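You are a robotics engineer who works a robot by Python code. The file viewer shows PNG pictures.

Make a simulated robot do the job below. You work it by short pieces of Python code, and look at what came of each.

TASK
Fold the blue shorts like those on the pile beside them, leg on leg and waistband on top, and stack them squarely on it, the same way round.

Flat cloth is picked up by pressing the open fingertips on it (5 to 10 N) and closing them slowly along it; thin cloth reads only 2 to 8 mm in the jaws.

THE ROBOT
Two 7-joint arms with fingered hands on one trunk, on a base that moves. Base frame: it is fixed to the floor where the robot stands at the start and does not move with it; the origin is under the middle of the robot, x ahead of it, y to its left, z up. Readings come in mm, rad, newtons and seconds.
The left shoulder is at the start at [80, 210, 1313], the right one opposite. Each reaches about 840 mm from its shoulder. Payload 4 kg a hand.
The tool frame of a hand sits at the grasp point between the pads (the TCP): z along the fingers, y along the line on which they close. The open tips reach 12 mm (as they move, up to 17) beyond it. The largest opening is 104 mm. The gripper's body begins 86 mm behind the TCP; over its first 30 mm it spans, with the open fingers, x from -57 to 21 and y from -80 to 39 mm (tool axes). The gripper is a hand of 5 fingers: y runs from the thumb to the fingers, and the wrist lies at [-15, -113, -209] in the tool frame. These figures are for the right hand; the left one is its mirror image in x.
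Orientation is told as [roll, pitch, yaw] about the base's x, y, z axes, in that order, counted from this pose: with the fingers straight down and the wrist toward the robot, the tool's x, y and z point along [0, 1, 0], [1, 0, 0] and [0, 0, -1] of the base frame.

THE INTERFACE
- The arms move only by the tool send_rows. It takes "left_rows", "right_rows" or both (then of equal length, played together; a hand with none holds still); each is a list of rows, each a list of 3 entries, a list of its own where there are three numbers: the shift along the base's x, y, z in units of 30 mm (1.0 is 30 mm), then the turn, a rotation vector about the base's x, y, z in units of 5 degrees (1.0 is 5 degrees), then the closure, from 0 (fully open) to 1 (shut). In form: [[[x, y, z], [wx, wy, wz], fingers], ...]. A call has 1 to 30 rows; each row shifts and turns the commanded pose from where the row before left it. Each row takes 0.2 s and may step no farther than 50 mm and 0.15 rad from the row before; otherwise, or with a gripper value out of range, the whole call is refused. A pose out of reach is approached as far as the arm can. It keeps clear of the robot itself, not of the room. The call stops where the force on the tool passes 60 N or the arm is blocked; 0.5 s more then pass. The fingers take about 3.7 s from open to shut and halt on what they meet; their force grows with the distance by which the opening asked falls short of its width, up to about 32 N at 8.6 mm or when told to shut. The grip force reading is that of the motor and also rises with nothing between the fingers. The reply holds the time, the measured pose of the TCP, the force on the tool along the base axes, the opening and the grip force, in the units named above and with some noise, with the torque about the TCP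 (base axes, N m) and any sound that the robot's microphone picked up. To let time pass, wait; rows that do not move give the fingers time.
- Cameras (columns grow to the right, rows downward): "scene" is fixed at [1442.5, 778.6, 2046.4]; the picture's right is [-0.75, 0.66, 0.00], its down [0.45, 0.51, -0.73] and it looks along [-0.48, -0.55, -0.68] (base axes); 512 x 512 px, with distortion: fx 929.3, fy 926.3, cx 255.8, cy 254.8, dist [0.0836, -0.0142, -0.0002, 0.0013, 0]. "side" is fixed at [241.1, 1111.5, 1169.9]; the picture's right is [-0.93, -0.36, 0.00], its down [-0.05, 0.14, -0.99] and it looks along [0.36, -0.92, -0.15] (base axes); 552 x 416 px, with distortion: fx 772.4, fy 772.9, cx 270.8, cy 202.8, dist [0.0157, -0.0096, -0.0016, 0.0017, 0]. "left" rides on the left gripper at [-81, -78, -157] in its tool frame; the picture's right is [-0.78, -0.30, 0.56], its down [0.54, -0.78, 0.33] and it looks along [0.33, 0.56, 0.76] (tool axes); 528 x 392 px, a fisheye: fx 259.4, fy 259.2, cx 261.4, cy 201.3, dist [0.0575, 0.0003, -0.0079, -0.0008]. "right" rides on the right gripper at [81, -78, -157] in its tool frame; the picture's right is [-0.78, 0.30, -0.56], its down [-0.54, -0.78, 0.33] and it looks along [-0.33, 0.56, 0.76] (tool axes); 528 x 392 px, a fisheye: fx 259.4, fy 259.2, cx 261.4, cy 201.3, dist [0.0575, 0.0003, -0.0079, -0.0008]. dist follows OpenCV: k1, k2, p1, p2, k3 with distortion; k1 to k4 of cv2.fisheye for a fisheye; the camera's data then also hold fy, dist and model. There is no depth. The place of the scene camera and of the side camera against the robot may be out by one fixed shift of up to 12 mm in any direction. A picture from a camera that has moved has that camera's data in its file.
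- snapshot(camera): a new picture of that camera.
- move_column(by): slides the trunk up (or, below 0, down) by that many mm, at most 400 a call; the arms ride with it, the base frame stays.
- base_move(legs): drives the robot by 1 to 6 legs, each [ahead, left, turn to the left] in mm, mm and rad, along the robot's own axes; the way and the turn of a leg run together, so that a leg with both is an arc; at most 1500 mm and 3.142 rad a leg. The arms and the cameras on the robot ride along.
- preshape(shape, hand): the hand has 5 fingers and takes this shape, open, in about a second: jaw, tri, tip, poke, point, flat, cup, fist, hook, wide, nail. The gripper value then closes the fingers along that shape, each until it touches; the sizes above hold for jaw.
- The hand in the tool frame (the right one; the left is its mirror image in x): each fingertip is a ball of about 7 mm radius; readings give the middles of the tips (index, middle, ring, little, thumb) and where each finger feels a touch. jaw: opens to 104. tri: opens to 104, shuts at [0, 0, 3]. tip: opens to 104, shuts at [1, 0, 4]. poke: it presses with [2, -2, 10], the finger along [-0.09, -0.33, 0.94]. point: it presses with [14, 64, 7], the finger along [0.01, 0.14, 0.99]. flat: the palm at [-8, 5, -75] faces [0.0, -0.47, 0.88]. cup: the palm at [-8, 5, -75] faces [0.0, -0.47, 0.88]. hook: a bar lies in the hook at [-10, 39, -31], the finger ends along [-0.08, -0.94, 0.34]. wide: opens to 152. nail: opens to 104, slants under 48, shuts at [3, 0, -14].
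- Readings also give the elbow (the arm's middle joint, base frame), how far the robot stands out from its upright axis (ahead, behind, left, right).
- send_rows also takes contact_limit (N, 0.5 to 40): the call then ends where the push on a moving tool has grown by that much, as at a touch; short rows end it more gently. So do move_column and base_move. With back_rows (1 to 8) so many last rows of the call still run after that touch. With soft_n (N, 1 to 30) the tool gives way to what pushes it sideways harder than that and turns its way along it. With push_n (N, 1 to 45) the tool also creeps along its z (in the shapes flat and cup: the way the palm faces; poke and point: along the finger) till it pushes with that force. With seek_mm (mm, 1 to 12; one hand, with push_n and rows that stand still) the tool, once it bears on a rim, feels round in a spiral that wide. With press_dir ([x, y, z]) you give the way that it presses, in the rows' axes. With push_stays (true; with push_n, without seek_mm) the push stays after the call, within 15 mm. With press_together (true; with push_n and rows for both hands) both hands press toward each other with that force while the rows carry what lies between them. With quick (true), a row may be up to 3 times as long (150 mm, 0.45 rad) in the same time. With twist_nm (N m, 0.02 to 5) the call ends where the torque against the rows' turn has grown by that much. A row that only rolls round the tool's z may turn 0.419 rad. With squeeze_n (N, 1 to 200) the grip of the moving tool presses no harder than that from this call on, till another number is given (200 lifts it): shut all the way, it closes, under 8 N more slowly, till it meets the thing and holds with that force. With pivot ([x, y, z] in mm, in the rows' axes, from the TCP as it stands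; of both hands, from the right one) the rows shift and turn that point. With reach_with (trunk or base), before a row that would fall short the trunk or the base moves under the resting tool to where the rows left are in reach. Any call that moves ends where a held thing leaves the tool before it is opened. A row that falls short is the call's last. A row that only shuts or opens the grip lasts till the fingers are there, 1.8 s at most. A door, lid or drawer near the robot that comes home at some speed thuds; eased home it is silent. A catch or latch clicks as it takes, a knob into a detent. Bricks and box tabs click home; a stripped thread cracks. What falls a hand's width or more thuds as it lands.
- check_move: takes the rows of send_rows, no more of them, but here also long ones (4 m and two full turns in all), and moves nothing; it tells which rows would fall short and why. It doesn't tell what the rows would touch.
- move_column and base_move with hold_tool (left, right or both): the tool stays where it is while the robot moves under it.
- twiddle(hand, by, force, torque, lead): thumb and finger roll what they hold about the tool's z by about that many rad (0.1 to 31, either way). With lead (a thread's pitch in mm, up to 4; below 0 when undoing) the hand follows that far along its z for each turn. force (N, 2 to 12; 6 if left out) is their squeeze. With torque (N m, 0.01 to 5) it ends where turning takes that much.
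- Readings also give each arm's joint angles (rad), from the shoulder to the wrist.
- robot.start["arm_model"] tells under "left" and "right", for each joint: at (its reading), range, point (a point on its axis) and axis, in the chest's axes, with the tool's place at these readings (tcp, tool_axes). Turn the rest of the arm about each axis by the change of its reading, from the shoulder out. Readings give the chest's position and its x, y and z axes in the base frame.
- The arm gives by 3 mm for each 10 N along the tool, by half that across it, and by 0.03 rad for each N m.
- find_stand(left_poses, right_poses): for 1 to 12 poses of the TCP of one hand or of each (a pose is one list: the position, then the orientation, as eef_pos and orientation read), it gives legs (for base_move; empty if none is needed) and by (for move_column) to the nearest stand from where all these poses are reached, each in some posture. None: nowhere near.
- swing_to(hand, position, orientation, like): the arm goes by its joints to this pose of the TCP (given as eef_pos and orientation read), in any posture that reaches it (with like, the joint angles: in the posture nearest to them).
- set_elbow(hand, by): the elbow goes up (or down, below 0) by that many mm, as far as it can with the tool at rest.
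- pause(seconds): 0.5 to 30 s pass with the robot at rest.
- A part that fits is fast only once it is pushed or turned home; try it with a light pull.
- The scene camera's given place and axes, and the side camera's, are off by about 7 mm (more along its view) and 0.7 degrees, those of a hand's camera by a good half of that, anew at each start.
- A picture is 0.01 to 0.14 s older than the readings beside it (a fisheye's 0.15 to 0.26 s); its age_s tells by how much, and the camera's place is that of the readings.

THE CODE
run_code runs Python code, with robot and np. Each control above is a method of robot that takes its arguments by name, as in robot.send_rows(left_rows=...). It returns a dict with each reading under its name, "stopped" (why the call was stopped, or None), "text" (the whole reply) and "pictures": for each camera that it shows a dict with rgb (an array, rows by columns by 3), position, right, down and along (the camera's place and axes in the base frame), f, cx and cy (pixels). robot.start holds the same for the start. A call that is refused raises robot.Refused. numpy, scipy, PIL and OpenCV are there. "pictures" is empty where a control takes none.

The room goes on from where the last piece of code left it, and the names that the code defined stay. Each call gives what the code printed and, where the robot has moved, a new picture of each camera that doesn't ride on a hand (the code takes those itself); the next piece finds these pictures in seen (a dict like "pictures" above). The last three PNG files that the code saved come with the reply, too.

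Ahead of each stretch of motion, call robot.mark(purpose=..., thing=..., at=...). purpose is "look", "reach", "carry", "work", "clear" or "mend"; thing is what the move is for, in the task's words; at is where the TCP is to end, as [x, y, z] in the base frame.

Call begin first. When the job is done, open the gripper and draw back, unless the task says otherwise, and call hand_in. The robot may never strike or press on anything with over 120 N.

Request:
begin()

```text
The code runs in /workdir/runs/start0.
t: 0.0
left_eef_pos: [424.5, 212.3, 1031.6]
left_orientation: [0.0, 0.0, 0.0]
left_force: [0.0, 0.0, 0.0]
left_moment: [0.0, 0.0, 0.0]
left_grip_width: 103.6
left_grip_force: 0.0
left_shape: jaw
left_fingertips: [[-6.4, 58.5, 3.4], [11.3, 58.9, 4.4], [28.8, 60.5, 0.2], [42.8, 56.5, -18.9], [-0.4, -58.9, 2.0]]
left_joint angles: [0.079, 0.175, 0.0, 2.187, 0.049, -1.716, -0.056]
left_elbow: [112.0, 213.0, 1014.0]
right_eef_pos: [450.9, -200.4, 1112.1]
right_orientation: [0.002, 0.002, 0.0]
right_force: [0.0, 0.0, 0.0]
right_moment: [0.0, 0.0, 0.0]
right_grip_width: 103.6
right_grip_force: 0.1
right_shape: jaw
right_fingertips: [[6.8, 57.3, 2.7], [-11.0, 59.6, 3.8], [-27.9, 60.4, 0.2], [-42.9, 56.0, -19.3], [0.8, -59.2, 1.7]]
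right_joint angles: [0.974, 1.051, -1.197, 2.131, 0.744, -1.707, 0.782]
right_elbow: [209.0, -433.0, 1158.0]
trunk travel left (down, up): [-688.0, 152.0]
robot x, y, heading: [-2.8, 0.3, -0.001]
stands out: [530.0, 270.0, 280.0, 510.0]
chest position: [2.6, -0.6, 1313.0]
chest axes: [[1.0, 0.0, -0.002], [0.0, 1.0, 0.0004], [0.002, -0.0004, 1.0]]
at 0 s; pictures: scene, side
```

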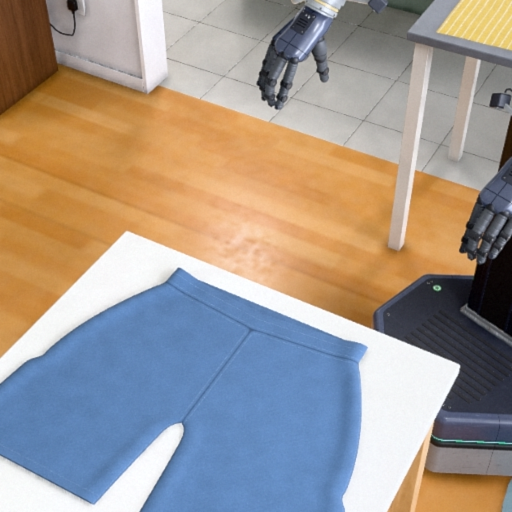

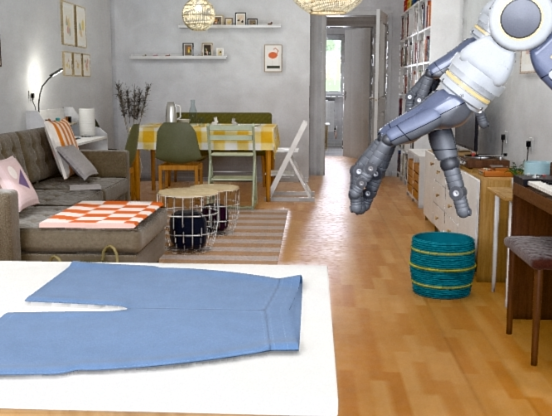

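```python
from PIL import Image
import cv2
print(robot.start.keys())
for k,v in robot.start.items():
    if k not in('pictures','text'): print(k,v)
P={}
for c in ['scene','side','left','right']:
    r=robot.snapshot(camera=c)
    p=r['pictures'][c]; P[c]=p
    print(c,{k:v for k,v in p.items() if k!='rgb'})
def save(p,name,s=2):
    im=Image.fromarray(p['rgb'] if isinstance(p,dict) else p)
    im=im.resize((int(im.width*s),int(im.height*s)),Image.LANCZOS); im.save(name)
save(P['left'],'l.png');save(P['right'],'r.png');save(P['scene'],'s.png')
```

```text
dict_keys(['stopped', 'text', 't', 'left_eef_pos', 'left_orientation', 'left_force', 'left_moment', 'left_grip_width', 'left_grip_force', 'left_shape', 'left_fingertips', 'left_joint angles', 'left_elbow', 'right_eef_pos', 'right_orientation', 'right_force', 'right_moment', 'right_grip_width', 'right_grip_force', 'right_shape', 'right_fingertips', 'right_joint angles', 'right_elbow', 'trunk travel left (down, up)', 'robot x, y, heading', 'stands out', 'chest position', 'chest axes', 'pictures', 'arm_model'])
stopped None
t 0.0
left_eef_pos [424.5, 212.3, 1031.6]
left_orientation [0.0, 0.0, 0.0]
left_force [0.0, 0.0, 0.0]
left_moment [0.0, 0.0, 0.0]
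left_grip_width 103.6
left_grip_force 0.0
left_shape jaw
left_fingertips [[-6.4, 58.5, 3.4], [11.3, 58.9, 4.4], [28.8, 60.5, 0.2], [42.8, 56.5, -18.9], [-0.4, -58.9, 2.0]]
left_joint angles [0.079, 0.175, 0.0, 2.187, 0.049, -1.716, -0.056]
left_elbow [112.0, 213.0, 1014.0]
right_eef_pos [450.9, -200.4, 1112.1]
right_orientation [0.002, 0.002, 0.0]
right_force [0.0, 0.0, 0.0]
right_moment [0.0, 0.0, 0.0]
right_grip_width 103.6
right_grip_force 0.1
right_shape jaw
right_fingertips [[6.8, 57.3, 2.7], [-11.0, 59.6, 3.8], [-27.9, 60.4, 0.2], [-42.9, 56.0, -19.3], [0.8, -59.2, 1.7]]
right_joint angles [0.974, 1.051, -1.197, 2.131, 0.744, -1.707, 0.782]
right_elbow [209.0, -433.0, 1158.0]
trunk travel left (down, up) [-688.0, 152.0]
robot x, y, heading [-2.8, 0.3, -0.001]
stands out [530.0, 270.0, 280.0, 510.0]
chest position [2.6, -0.6, 1313.0]
chest axes [[1.0, 0.0, -0.002], [0.0, 1.0, 0.0004], [0.002, -0.0004, 1.0]]
arm_model {'left': {'at': [0.07837, 0.17523, -0.00052, 2.18637, 0.048, -1.71583, -0.0555], 'range': [[-1.8675, 1.8675], [-1.15192, 2.16421], [-2.56563, 2.56563], [0.03491, 2.56563], [-2.86234, 2.86234], [-2.00713, 2.00713], [-3.00197, 3.00197]], 'point': [[77.2, 210.6, 70.2], [77.3, 210.6, 0.2], [93.2, 211.8, -88.4], [110.5, 213.0, -298.7], [163.4, 217.2, -216.2], [306.2, 228.4, -70.9], [348.5, 228.3, -126.7]], 'axis': [[-0.002, 0.0004, 1.0], [0.0783, -0.9969, 0.0006], [-0.1758, -0.0132, 0.9843], [0.0778, -0.997, 0.0005], [-0.6997, -0.0549, -0.7123], [0.0436, -0.9985, 0.0342], [-0.6044, 0.0009, 0.7966]], 'slides': [False, False, False, False, False, False, False], 'tcp': [420.3, 213.2, -279.8], 'tool_axes': [[0.0006, 1.0, -0.0006], [1.0, -0.0006, 0.0033], [0.0033, -0.0006, -1.0]]}, 'right': {'at': [0.97354, 1.05104, -1.19764, 2.13105, 0.74403, -1.70693, 0.78243],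 'range': [[-1.8675, 1.8675], [-1.15192, 2.16421], [-2.56563, 2.56563], [0.03491, 2.56563], [-2.86234, 2.86234], [-2.00713, 2.00713], [-3.00197, 3.00197]], 'point': [[77.2, -209.4, 70.3], [77.3, -209.4, 0.3], [121.4, -274.0, -44.2], [206.6, -432.3, -154.6], [235.0, -357.1, -98.5], [332.5, -214.6, 10.2], [374.8, -214.5, -45.6]], 'axis': [[0.002, -0.0004, -1.0], [-0.8269, -0.5623, -0.0014], [0.4891, -0.7179, -0.4953], [-0.043, -0.5871, 0.8084], [0.4781, 0.6984, 0.5326], [0.5624, -0.7092, 0.4251], [0.6035, 0.0007, -0.7974]], 'slides': [False, False, False, False, False, False, False], 'tcp': [446.4, -199.4, -198.8], 'tool_axes': [[-0.0004, 1.0, 0.0005], [1.0, 0.0004, 0.0021], [0.0021, 0.0005, -1.0]]}}
scene {'position': array([1442.5,  778.6, 2046.4]), 'right': array([-0.7498,  0.6617,  0.    ]), 'down': array([ 0.4523,  0.5125, -0.7299]), 'along': array([-0.483 , -0.5473, -0.6835]), 'f': 929.3, 'cx': 255.8, 'cy': 254.8, 'fy': 926.3, 'dist': array([ 0.0836, -0.0142, -0.0002,  0.0013,  0.    ]), 'model': 'radial', 'age_s': 0.082}
side {'position': array([ 241.1, 1111.5, 1169.9]), 'right': array([-0.933 , -0.3599,  0.    ]), 'down': array([-0.0536,  0.139 , -0.9888]), 'along': array([ 0.3559, -0.9226, -0.149 ]), 'f': 772.4, 'cx': 270.8, 'cy': 202.8, 'fy': 772.9, 'dist': array([ 0.0157, -0.0096, -0.0016,  0.0017,  0.    ]), 'model': 'radial', 'age_s': 0.052}
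left {'position': array([ 346.4,  131.2, 1188.9]), 'right': array([-0.2973, -0.7759, -0.5565]), 'down': array([-0.7773,  0.5351, -0.3308]), 'along': array([ 0.5544,  0.3342, -0.7622]), 'f': 259.4, 'cx': 261.4, 'cy': 201.3, 'fy': 259.2, 'dist': array([ 0.0575,  0.0003, -0.0079, -0.0008]), 'model': 'fisheye', 'age_s': 0.156}
right {'position': array([ 374.1, -119.4, 1269.6]), 'right': array([ 0.2983, -0.7768,  0.5546]), 'down': array([-0.7773, -0.535 , -0.3311]), 'along': array([ 0.5538, -0.3323, -0.7634]), 'f': 259.4, 'cx': 261.4, 'cy': 201.3, 'fy': 259.2, 'dist': array([ 0.0575,  0.0003, -0.0079, -0.0008]), 'model': 'fisheye', 'age_s': 0.191}
at 0 s; pictures: l.png, r.png, s.png
```

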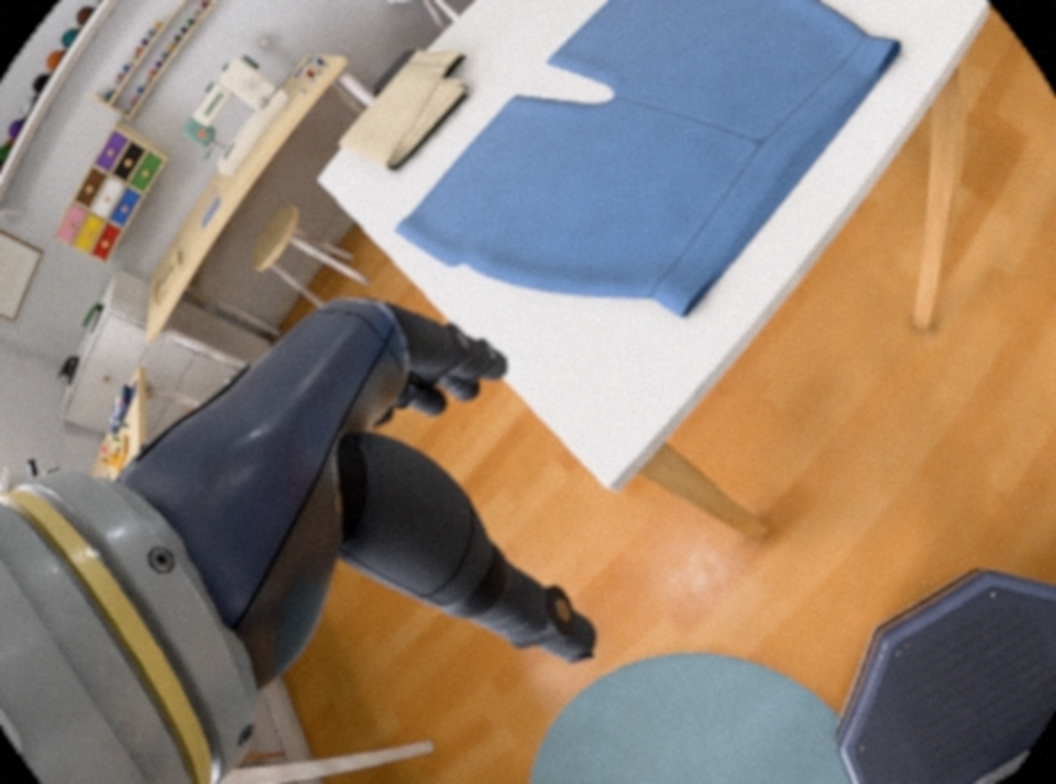

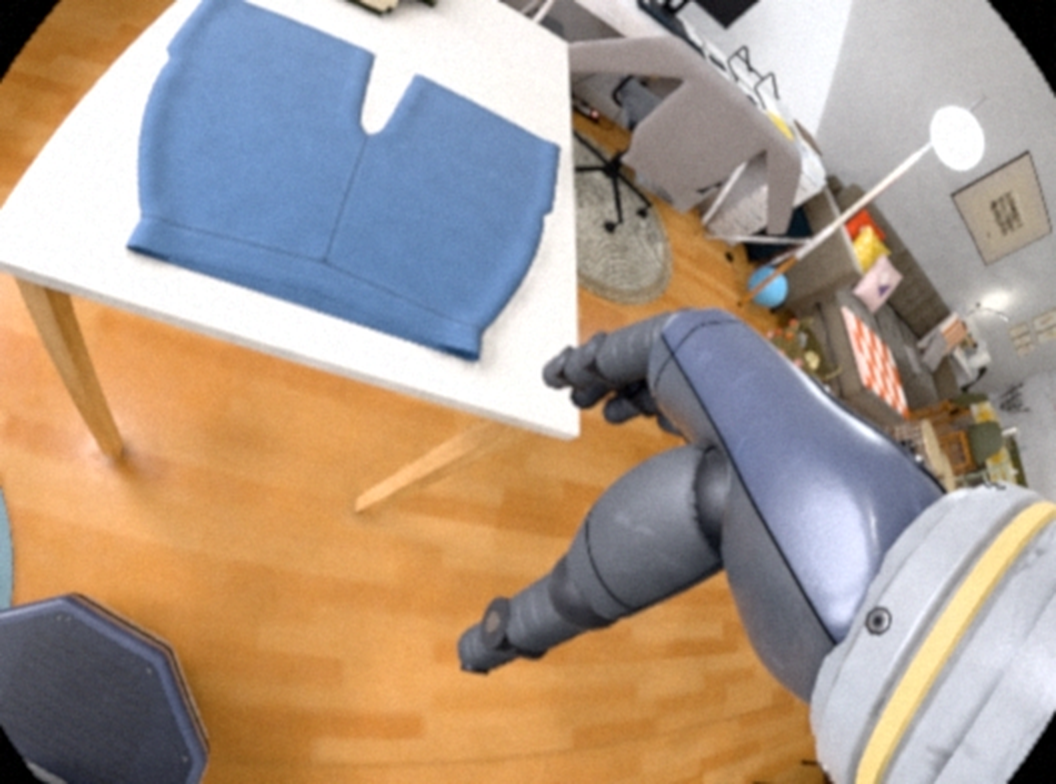

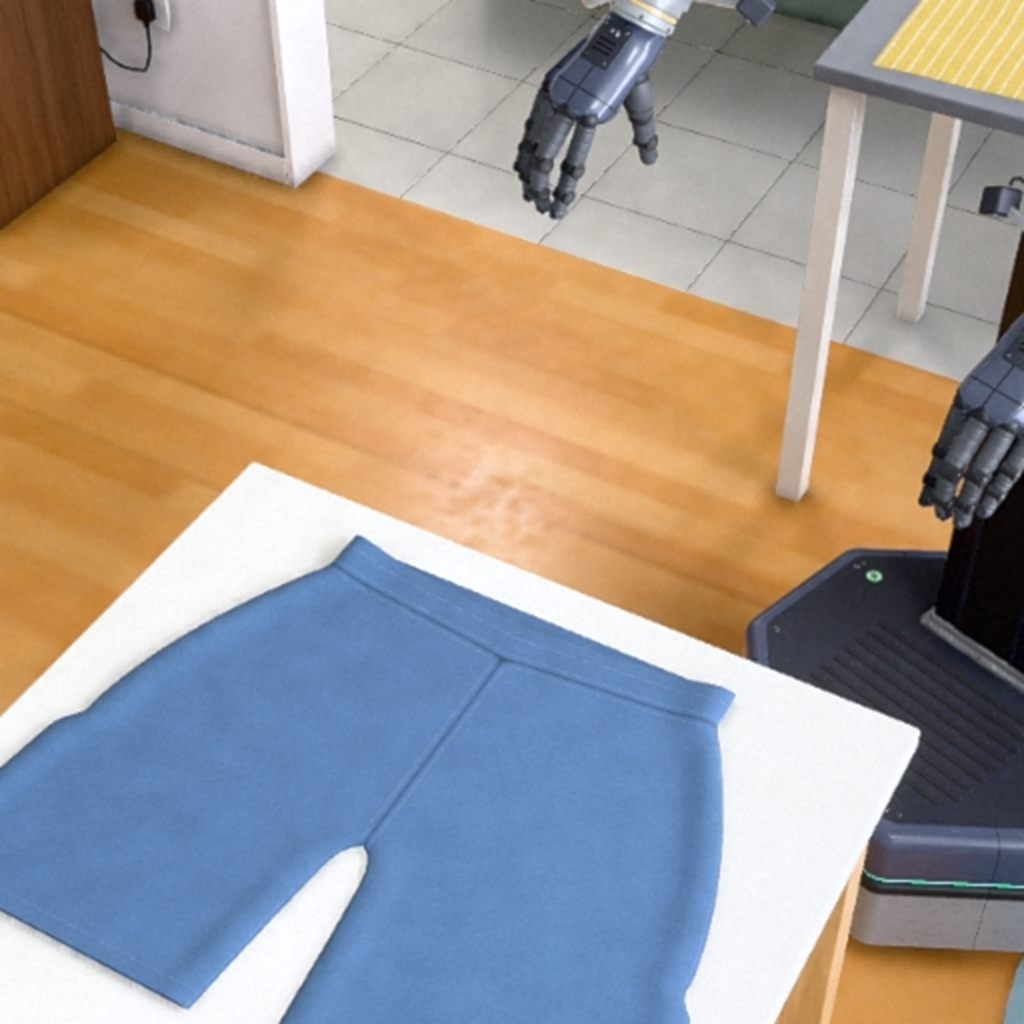

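```python
def ray(p,u,v):
    K=np.array([[p['f'],0,p['cx']],[0,p['fy'],p['cy']],[0,0,1]])
    pt=np.array([[[u,v]]],float)
    if p['model']=='fisheye':
        xd=(u-p['cx'])/p['f']; yd=(v-p['cy'])/p['fy']; rd=np.hypot(xd,yd); th=rd; k=p['dist']
        for _ in range(30):
            f=th*(1+k[0]*th**2+k[1]*th**4+k[2]*th**6+k[3]*th**8)-rd
            df=1+3*k[0]*th**2+5*k[1]*th**4+7*k[2]*th**6+9*k[3]*th**8
            th-=f/df
        d=np.array([np.sin(th)*xd/max(rd,1e-9),np.sin(th)*yd/max(rd,1e-9),np.cos(th)])
    else:
        x,y=cv2.undistortPoints(pt,K,p['dist'])[0,0]; d=np.array([x,y,1.])
    w=d[0]*p['right']+d[1]*p['down']+d[2]*p['along']
    return np.array(p['position'],float),w/np.linalg.norm(w)
def proj(p,X):
    X=np.asarray(X,float); sh=X.shape[:-1]; D=X.reshape(-1,3)-p['position']
    x=D@p['right'];y=D@p['down'];z=D@p['along'];k=p['dist']
    if p['model']=='fisheye':
        r=np.hypot(x,y);th=np.arctan2(r,z);td=th*(1+k[0]*th**2+k[1]*th**4+k[2]*th**6+k[3]*th**8)
        u=p['cx']+p['f']*td*x/np.maximum(r,1e-9);v=p['cy']+p['fy']*td*y/np.maximum(r,1e-9)
        u[th>1.45]=-1e4
    else:
        a=x/z;b=y/z;r2=a*a+b*b;rad=1+k[0]*r2+k[1]*r2*r2+k[4]*r2**3
        u=p['cx']+p['f']*(a*rad+2*k[2]*a*b+k[3]*(r2+2*a*a));v=p['cy']+p['fy']*(b*rad+k[2]*(r2+2*b*b)+2*k[3]*a*b)
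        u[(z<0)|(r2>1)]=-1e4
    return np.stack([u,v],-1).reshape(sh+(2,))
def onz(p,u,v,z):
    o,d=ray(p,u,v);return o+d*(z-o[2])/d[2]
def tri(obs):
    A=np.zeros((3,3));b=np.zeros(3);R=[]
    for p,u,v in obs:
        o,d=ray(p,u,v);M=np.eye(3)-np.outer(d,d);A+=M;b+=M@o;R.append((o,M))
    X=np.linalg.solve(A,b);return X.round(1),[round(float(np.linalg.norm(M@(X-o))),1) for o,M in R]
S,D,L,R=P['scene'],P['side'],P['left'],P['right']
print('table near-left',tri([(S,460,367),(L,306,243),(R,-1,131)][:2]))
print('table near-right',tri([(S,126.5,231),(D,327,265),(R,289,217)]))
print('waist left',tri([(S,367.5,347.5),(D,300,351),(L,343,158),(R,64,124)]))
print('waist right',tri([(S,179,268),(D,302,275),(L,450,22),(R,239,180)]))
print('crotch',tri([(S,182,423),(D,127,309),(L,306.5,47),(R,185,67)]))
print('rleg inner',tri([(S,95,503),(D,25,301),(L,274.5,31),(R,208,37)]))
def rect(p,z,x0=400,x1=1600,y0=-500,y1=500,s=1.0,grid=True):
    # picture: up = +x, left = +y
    xs=np.arange(x1,x0,-1/s);ys=np.arange(y1,y0,-1/s)
    X,Y=np.meshgrid(xs,ys,indexing='ij');uv=proj(p,np.stack([X,Y,np.full_like(X,z)],-1)).astype(np.float32)
    im=cv2.remap(p['rgb'],uv[...,0],uv[...,1],cv2.INTER_CUBIC)
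    if grid:
        for x in range(int(np.ceil(x0/100))*100,x1,100):
            r=int((x1-x)*s);ov=im.copy();cv2.line(ov,(0,r),(im.shape[1],r),(255,0,0),1);im=cv2.addWeighted(ov,.35,im,.65,0);cv2.putText(im,str(x),(2,r-2),0,.45,(255,0,0),1)
        for y in range(int(np.ceil(y0/100))*100,y1,100):
            c=int((y1-y)*s);ov=im.copy();cv2.line(ov,(c,0),(c,im.shape[0]),(255,0,0),1);im=cv2.addWeighted(ov,.35,im,.65,0);cv2.putText(im,str(y),(c+2,12),0,.45,(255,0,0),1)
    return im
save(L['rgb'][0:110,140:280],'l.png',7)
save(D,'d.png',2)
```

```text
table near-left (array([499.8, 241.7, 822.3]), [5.1, 5.1])
table near-right (array([ 715.2, -421.5,  803. ]), [14.7, 12.2, 14.4])
waist left (array([589. , 115.1, 812.8]), [14.4, 15.8, 13.4, 4.7])
waist right (array([ 713.6, -249.7,  819.1]), [18.0, 11.9, 15.8, 3.5])
crotch (array([926.3,  21.7, 809.1]), [10.3, 11.5, 11.7, 0.9])
rleg inner (array([1113.1,   48.3,  808.5]), [8.4, 8.8, 8.5, 0.7])
at 0 s; pictures: l.png, d.png
```

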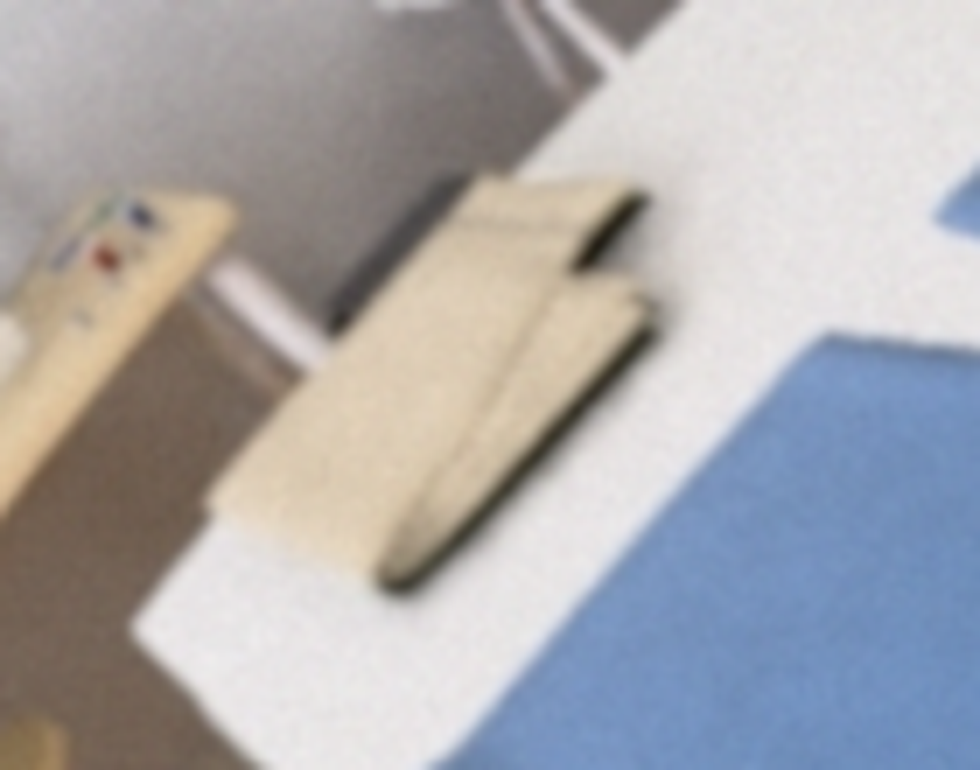

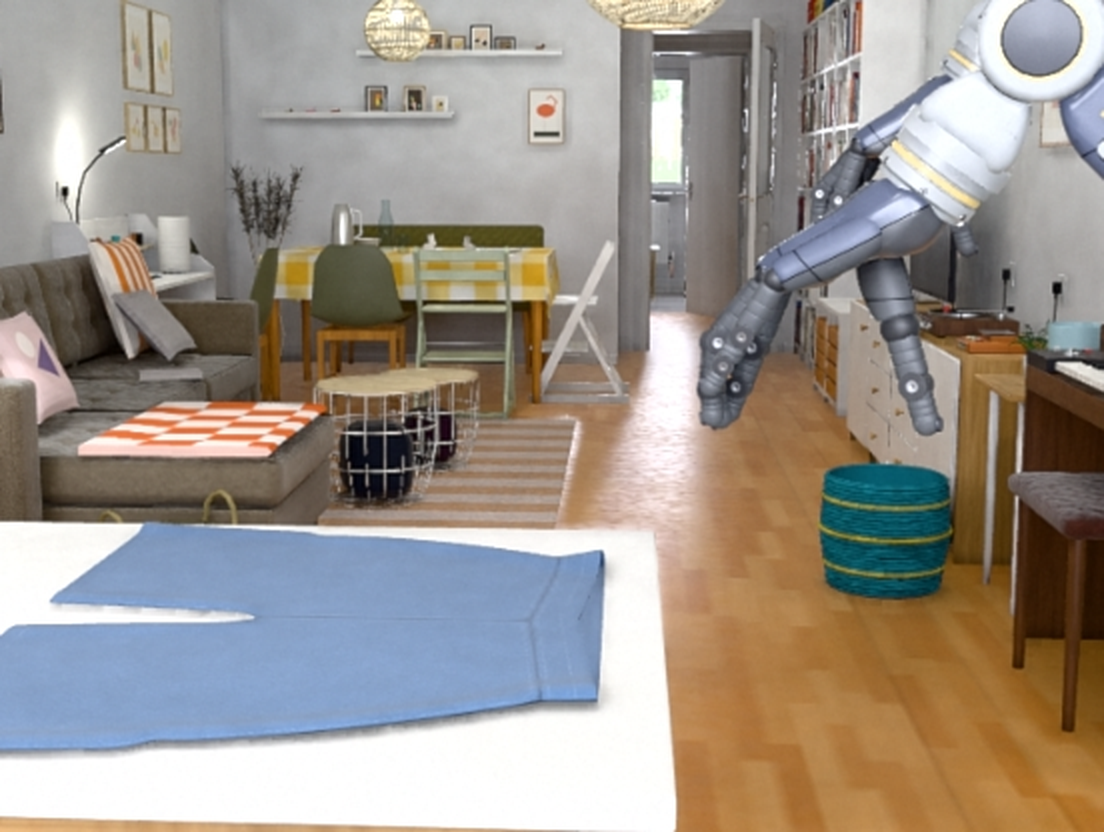

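```python
ims=[rect(p,810,400,1700,-500,700,0.8) for p in (S,L,R)]
for i,n in enumerate('abc'): Image.fromarray(ims[i]).save(n+'.png')
print(tri([(L,343,158),(R,64,124)]),tri([(L,450,22),(R,239,180)]),tri([(L,306.5,47),(R,185,67)]),tri([(L,274.5,31),(R,208,37)]),tri([(L,380,71.5),(R,163.5,131)]))
```

```text
(array([605.7, 125.3, 795.2]), [3.1, 3.1]) (array([ 733.6, -251.9,  797.8]), [2.7, 2.7]) (array([943.5,  26.4, 800.7]), [5.3, 5.3]) (array([1125.5,   52.5,  804.3]), [3.8, 3.8]) (array([733.9, -45.7, 788.3]), [3.4, 3.4])
at 0 s; pictures: a.png, b.png, c.png
```

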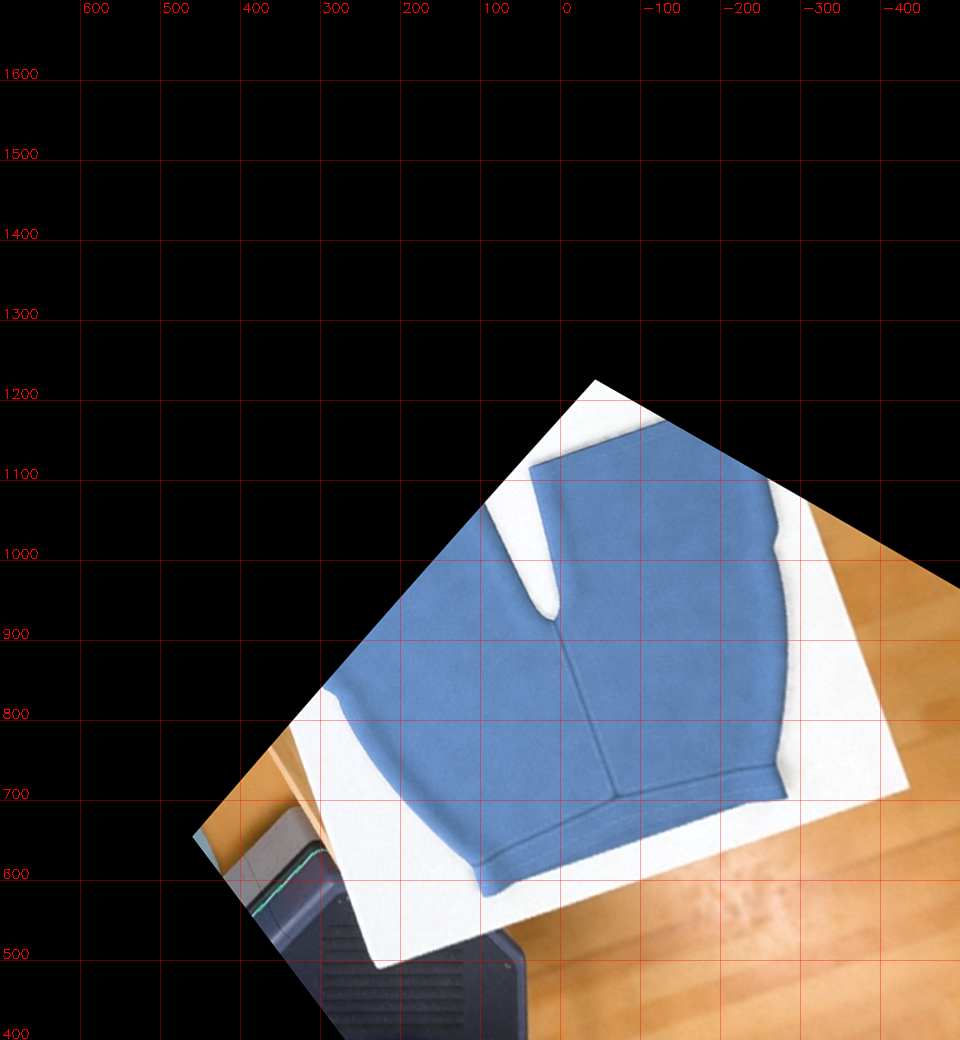

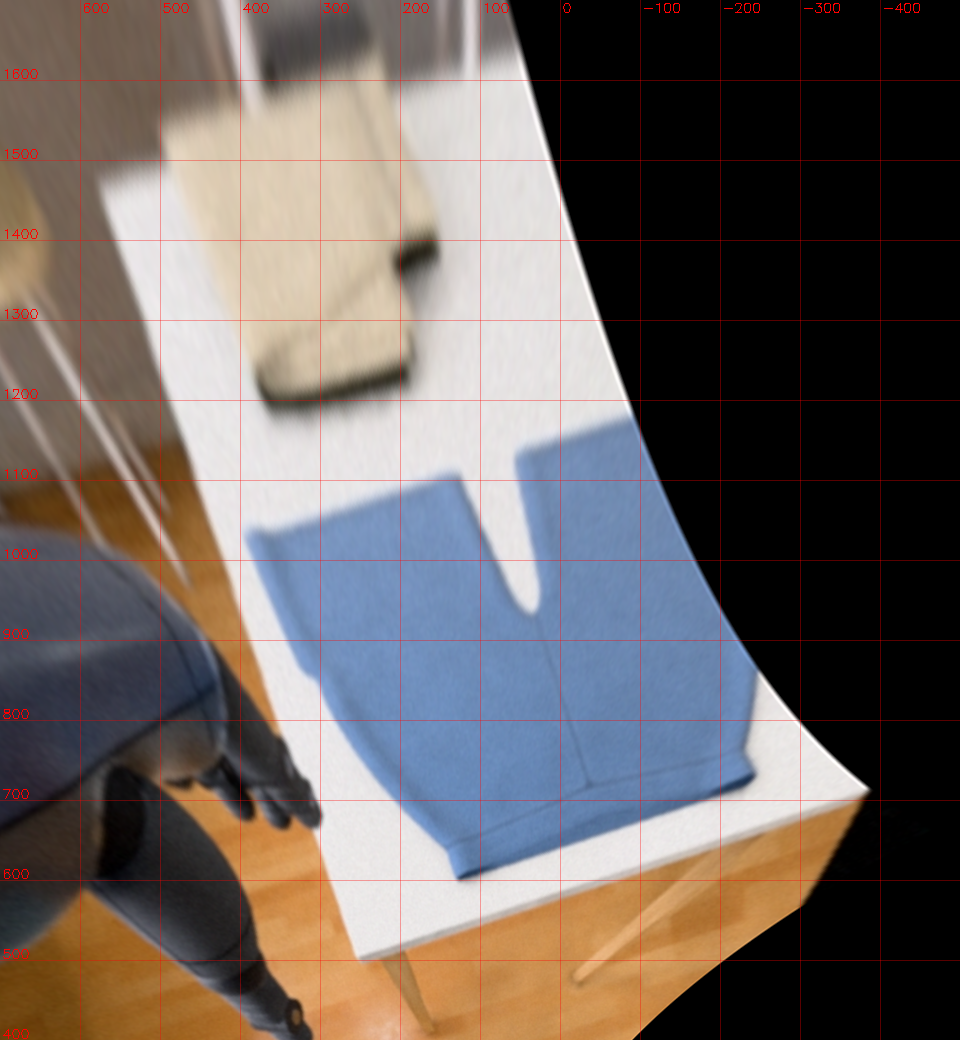

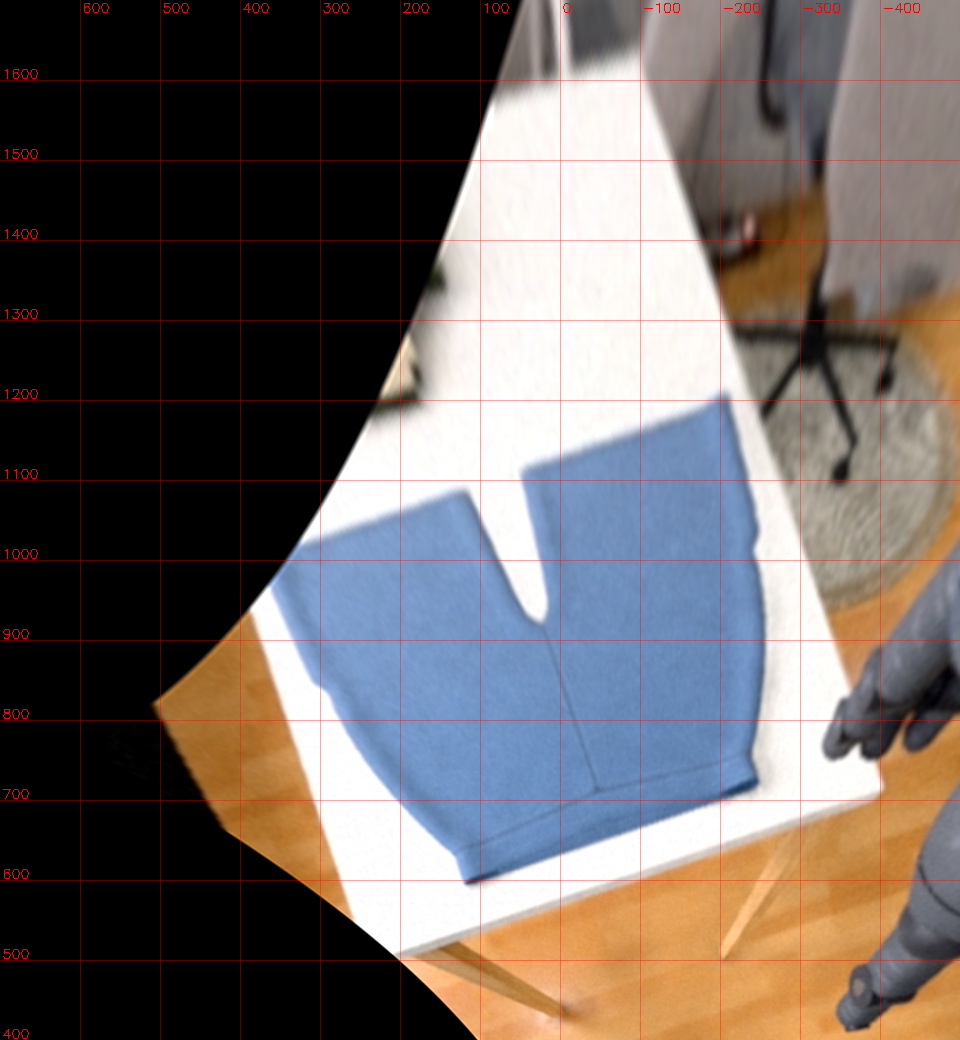

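```python
def rectf(p,z=0):
    im=rect(p,z,-600,3000,-2000,2000,0.25,False)
    f=lambda x,y:(int((2000-y)*.25),int((3000-x)*.25))
    for x in range(-500,3000,500): cv2.line(im,f(x,2000),f(x,-2000),(255,0,0),1);cv2.putText(im,str(x),f(x,2000),0,.45,(255,255,0),1)
    for y in range(-1500,2000,500): cv2.line(im,f(3000,y),f(-600,y),(255,0,0),1);cv2.putText(im,str(y),f(2940,y),0,.45,(255,255,0),1)
    cv2.polylines(im,[np.array([f(500,250),f(715,-410),f(1660,-100),f(1450,565)])],True,(0,255,0),2)
    return im
for n,p in zip('abc',(S,L,R)): Image.fromarray(rectf(p)).save(n+'.png')
```

```text
at 0 s; pictures: a.png, b.png, c.png
```

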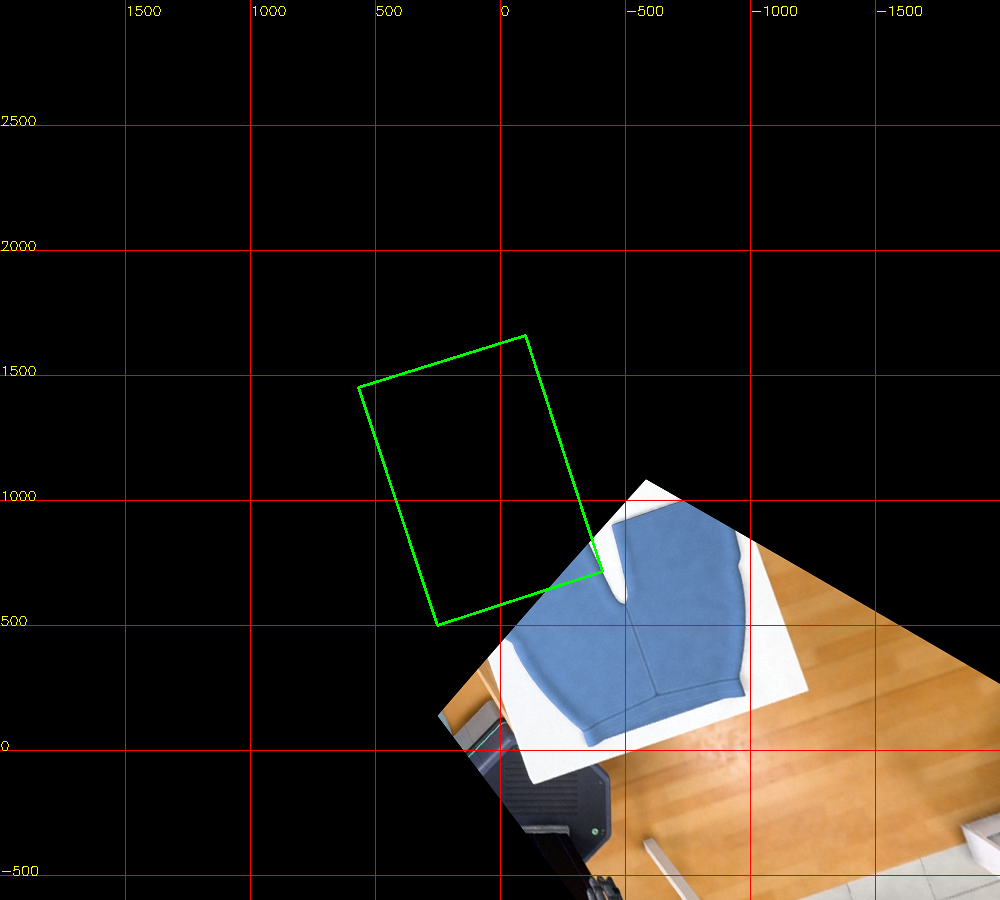

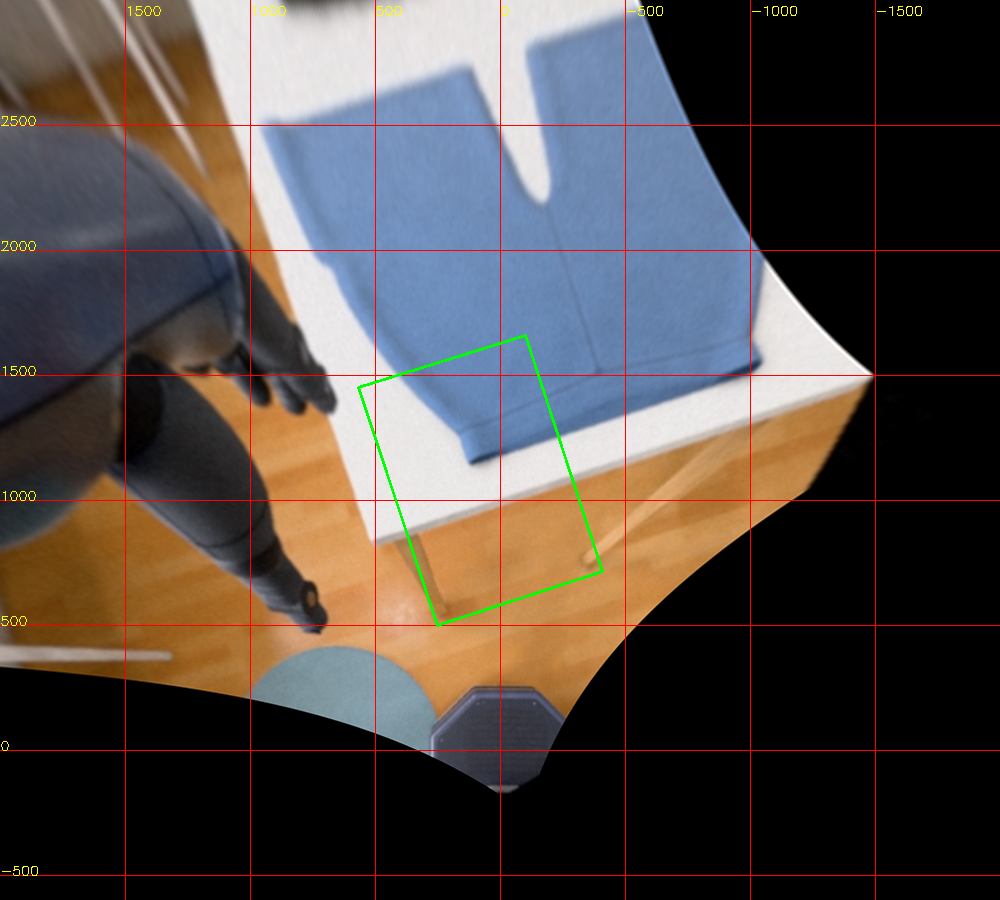

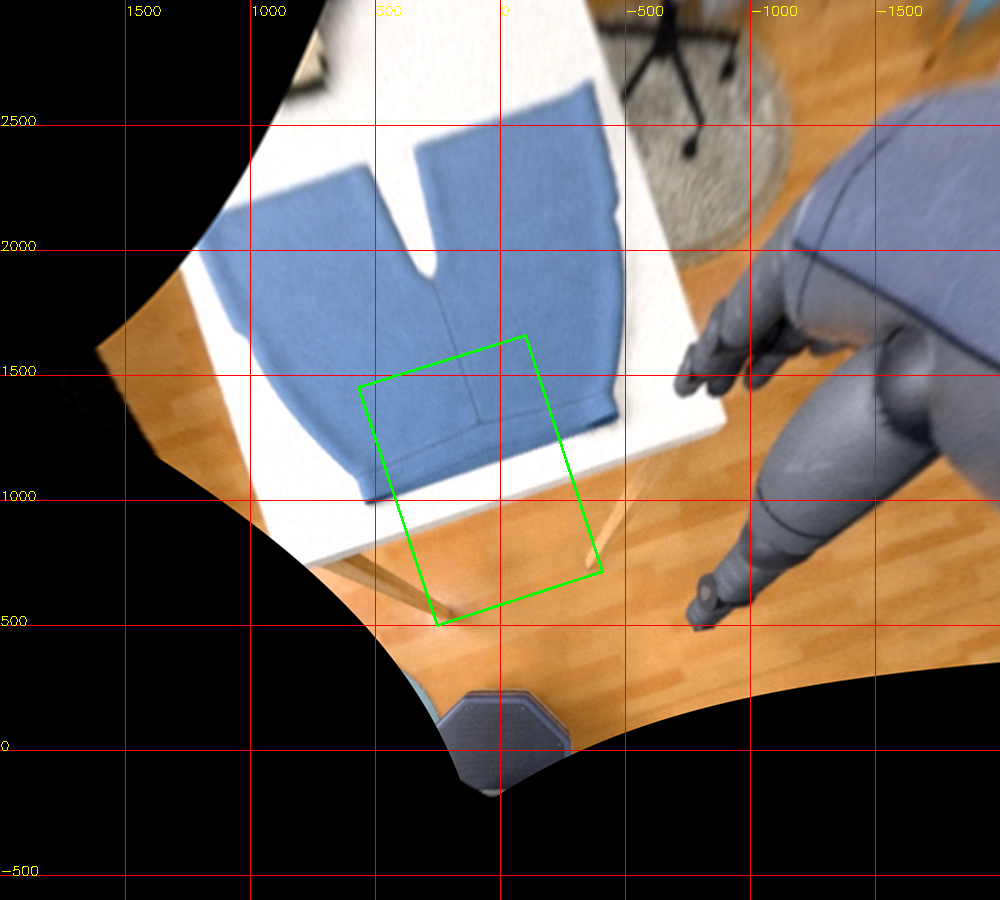

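```python
def avg(c,n=6):
    ps=[robot.snapshot(camera=c)['pictures'][c] for _ in range(n)]
    p=dict(ps[-1]);p['rgb']=np.mean([q['rgb'].astype(float) for q in ps],0).round().astype(np.uint8);return p
S,D,L,R=[avg(c) for c in ('scene','side','left','right')]
def persp(p,look,fov=70,W=1000,H=750):
    a=np.array(look,float)-p['position'];a/=np.linalg.norm(a);r=np.cross(a,[0,0,1]);r/=np.linalg.norm(r);d=np.cross(a,r)
    f=W/2/np.tan(np.radians(fov/2));U,V=np.meshgrid(np.arange(W)-W/2,np.arange(H)-H/2)
    X=p['position']+1000*(a+U[...,None]/f*r+V[...,None]/f*d);uv=proj(p,X).astype(np.float32)
    return cv2.remap(p['rgb'],uv[...,0],uv[...,1],cv2.INTER_CUBIC)
Image.fromarray(persp(R,[1400,-900,400],90)).save('a.png')
Image.fromarray(persp(L,[1400,900,500],90)).save('b.png')
save(D['rgb'][240:400,0:350],'c.png',3.5)
```

```text
at 0 s; pictures: a.png, b.png, c.png
```

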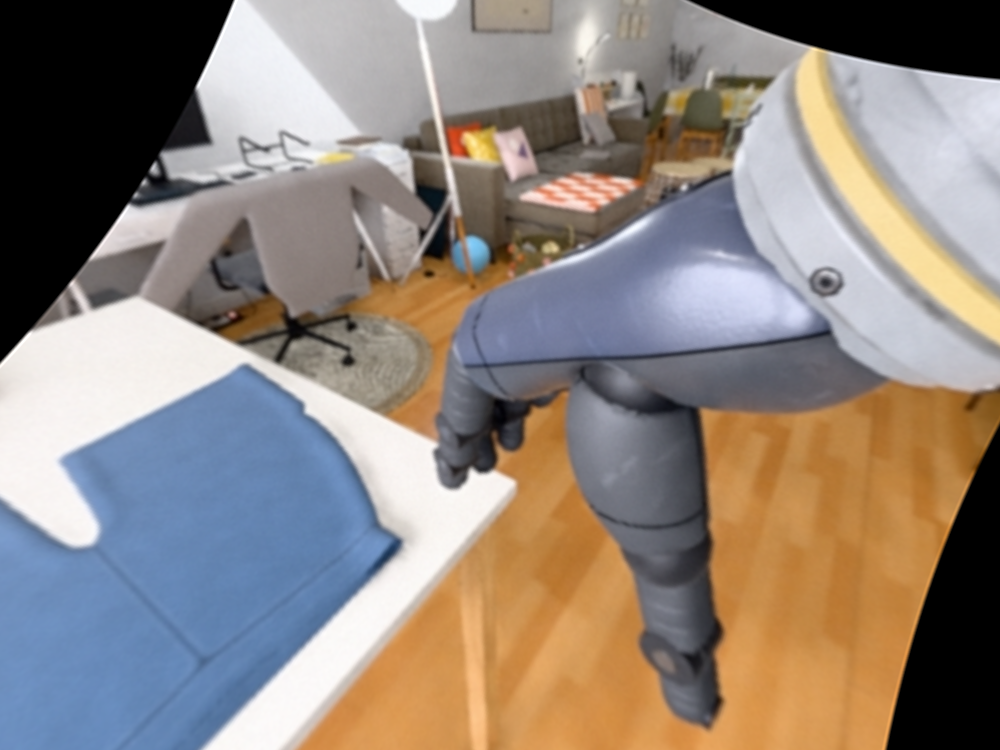

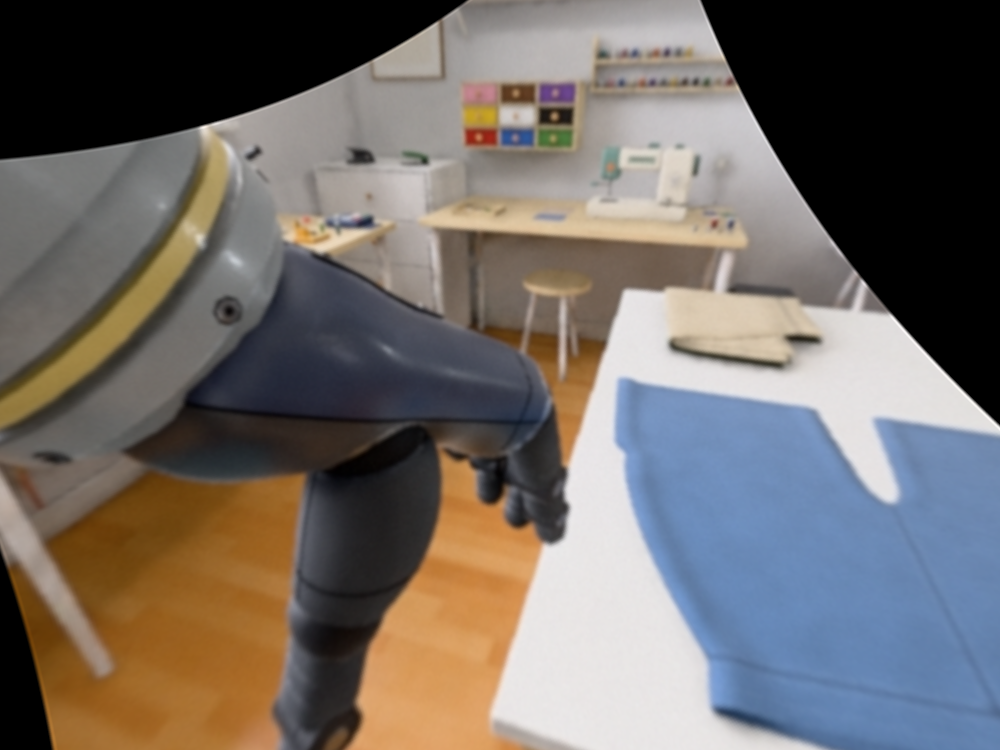

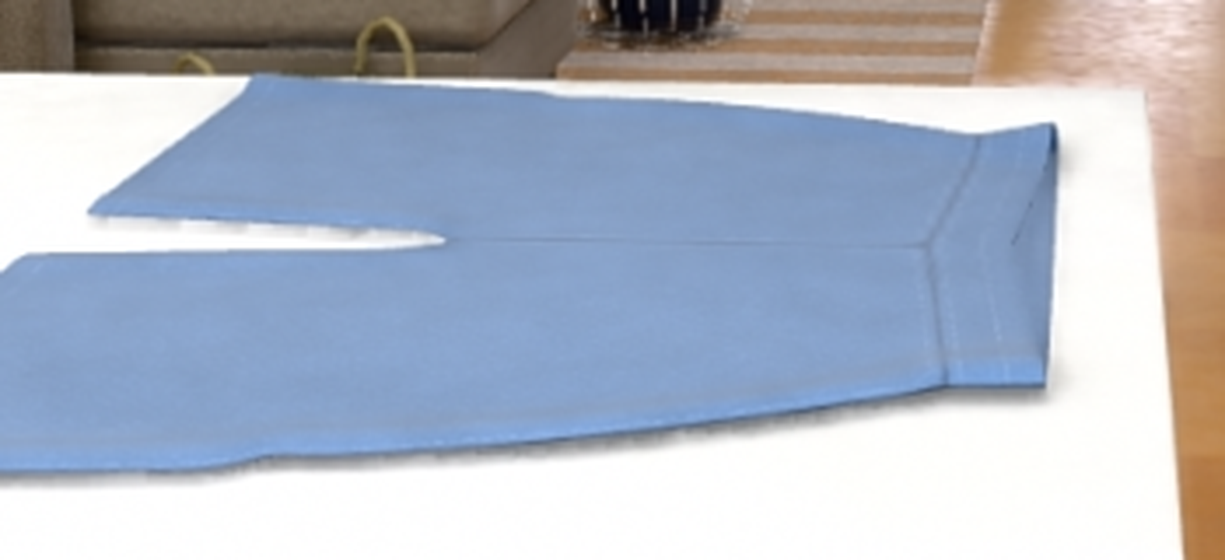

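```python
from scipy.spatial.transform import Rotation as Rot, Slerp
from scipy.optimize import least_squares
R0=np.array([[0,1,0],[1,0,0],[0,0,-1.]]).T
def rpy2R(o): return Rot.from_euler('xyz',o).as_matrix()@R0
def R2rpy(M): return Rot.from_matrix(M@R0.T).as_euler('xyz')
AM=robot.start['arm_model']
def fk(h,q):
    m=AM[h];T=np.eye(3);t=np.zeros(3);pts=[]
    for i in range(7):
        p=np.array(m['point'][i]);a=np.array(m['axis'][i]);a=a/np.linalg.norm(a)
        pts.append(T@p+t)
        Ri=Rot.from_rotvec(a*(q[i]-m['at'][i])).as_matrix()
        t=t+T@(p-Ri@p);T=T@Ri
    return T@np.array(m['tcp'])+t,T@np.array(m['tool_axes']).T,np.array(pts)
def ik(h,pos,M,base,q0=None,w=0.5):
    # base=(x,y,heading,chest z)
    Rb=Rot.from_euler('z',base[2]).as_matrix();c=np.array([base[0],base[1],base[3]])
    p=Rb.T@(np.array(pos)-c);Mc=Rb.T@M;rg=np.array(AM[h]['range']);q0=np.array(AM[h]['at'] if q0 is None else q0)
    q0=np.clip(q0,rg[:,0]+.06,rg[:,1]-.06)
    def f(q):
        a,b,_=fk(h,q);return np.r_[a-p,200*Rot.from_matrix(b@Mc.T).as_rotvec(),w*(q-q0)]
    s=least_squares(f,q0,bounds=(rg[:,0]+.05,rg[:,1]-.05));r=f(s.x)
    return s.x,np.linalg.norm(r[:6]),(Rb@fk(h,s.x)[2].T).T+c
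# table edges from the three cameras
for nm,p,pts in (('S',S,[(460,367),(126.5,231),(0,357),(389,511)]),('L',L,[(306,243),(159.5,90),(494,1)]),('R',R,[(289,217),(285,22),(0,130)])):
    print(nm,[onz(p,*q,792)[:2].round() for q in pts])
TH=np.radians(18.3);O=np.array([612.,-85,0]);eu=np.array([np.cos(TH),np.sin(TH),0]);ev=np.array([-np.sin(TH),np.cos(TH),0]);ez=np.array([0,0,1.])
def W(u,v,z=0): return O+u*eu+v*ev+z*ez
def T_(X): X=np.array(X,float)-O;return np.array([X@eu,X@ev,X[2]])
HD=TH+np.pi/2
def ori(yaw=0,pitch=0,roll=0):
    # degrees, relative to facing +v; pitch>0: fingers lean toward the finger side (away from wrist)
    return Rot.from_euler('z',HD+np.radians(yaw)).as_matrix()@Rot.from_euler('y',-np.radians(pitch)).as_matrix()@Rot.from_euler('x',np.radians(roll)).as_matrix()@R0
for d,cz in ((-450,1313),(-450,1200),(-500,1200),(-500,1150),(-420,1250)):
    b=(*W(390,d)[:2],HD,cz)
    for h,X in (('left',W(85,180,800)),('right',W(510,295,800))):
        q,e,pts=ik(h,X,ori(),b);print(d,cz,h,round(e,1),q.round(2),T_(pts[3]).round())
print(robot.find_stand(left_poses=[list(W(85,180,800))+list(R2rpy(ori()))],right_poses=[list(W(510,295,800))+list(R2rpy(ori()))]))
```

```text
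S [array([479., 224.]), array([ 706., -452.]), array([1068., -326.]), array([782., 335.])]
L [array([510., 256.]), array([1494.,  586.]), array([ 727., -407.])]
R [array([ 729., -415.]), array([1688., -103.]), array([514., 223.])]
-450 1313 left 0.0 [ 0.22  0.61  0.05  0.74  0.2  -0.73 -0.38] [ 146. -221. 1056.]
-450 1313 right 33.4 [-0.09  1.02 -1.09  0.08  0.74 -0.37  0.43] [ 594. -120. 1150.]
-450 1200 left 0.0 [ 0.22  0.62  0.05  1.1   0.15 -1.1  -0.29] [ 146. -217.  945.]
-450 1200 right 0.0 [-0.02  1.19 -1.13  0.24  0.82 -0.68  0.38] [ 612.  -97. 1080.]
-500 1200 left 0.0 [ 0.2   0.8   0.04  0.81  0.14 -0.98 -0.28] [ 139. -224.  978.]
-500 1200 right 31.9 [-0.08  1.22 -1.05  0.08  0.83 -0.54  0.3 ] [ 593. -144. 1087.]
-500 1150 left 0.0 [ 0.2   0.84  0.04  0.91  0.12 -1.13 -0.26] [ 138. -217.  935.]
-500 1150 right 20.6 [-0.09  1.3  -1.05  0.08  0.87 -0.65  0.26] [ 592. -136. 1062.]
-420 1250 left 0.0 [ 0.23  0.49  0.06  1.12  0.17 -1.   -0.33] [ 153. -221.  977.]
-420 1250 right 0.0 [ 0.05  1.07 -1.21  0.38  0.73 -0.64  0.53] [ 632.  -85. 1100.]
{'stopped': None, 'text': 'legs: [[450.0, -75.0, 0.0], [0.0, 0.0, 1.571]]\nby: -200.0', 'legs': [[450.0, -75.0, 0.0], [0.0, 0.0, 1.571]], 'by': -200.0, 'pictures': {}}
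at 0 s; pictures: scene, side
```

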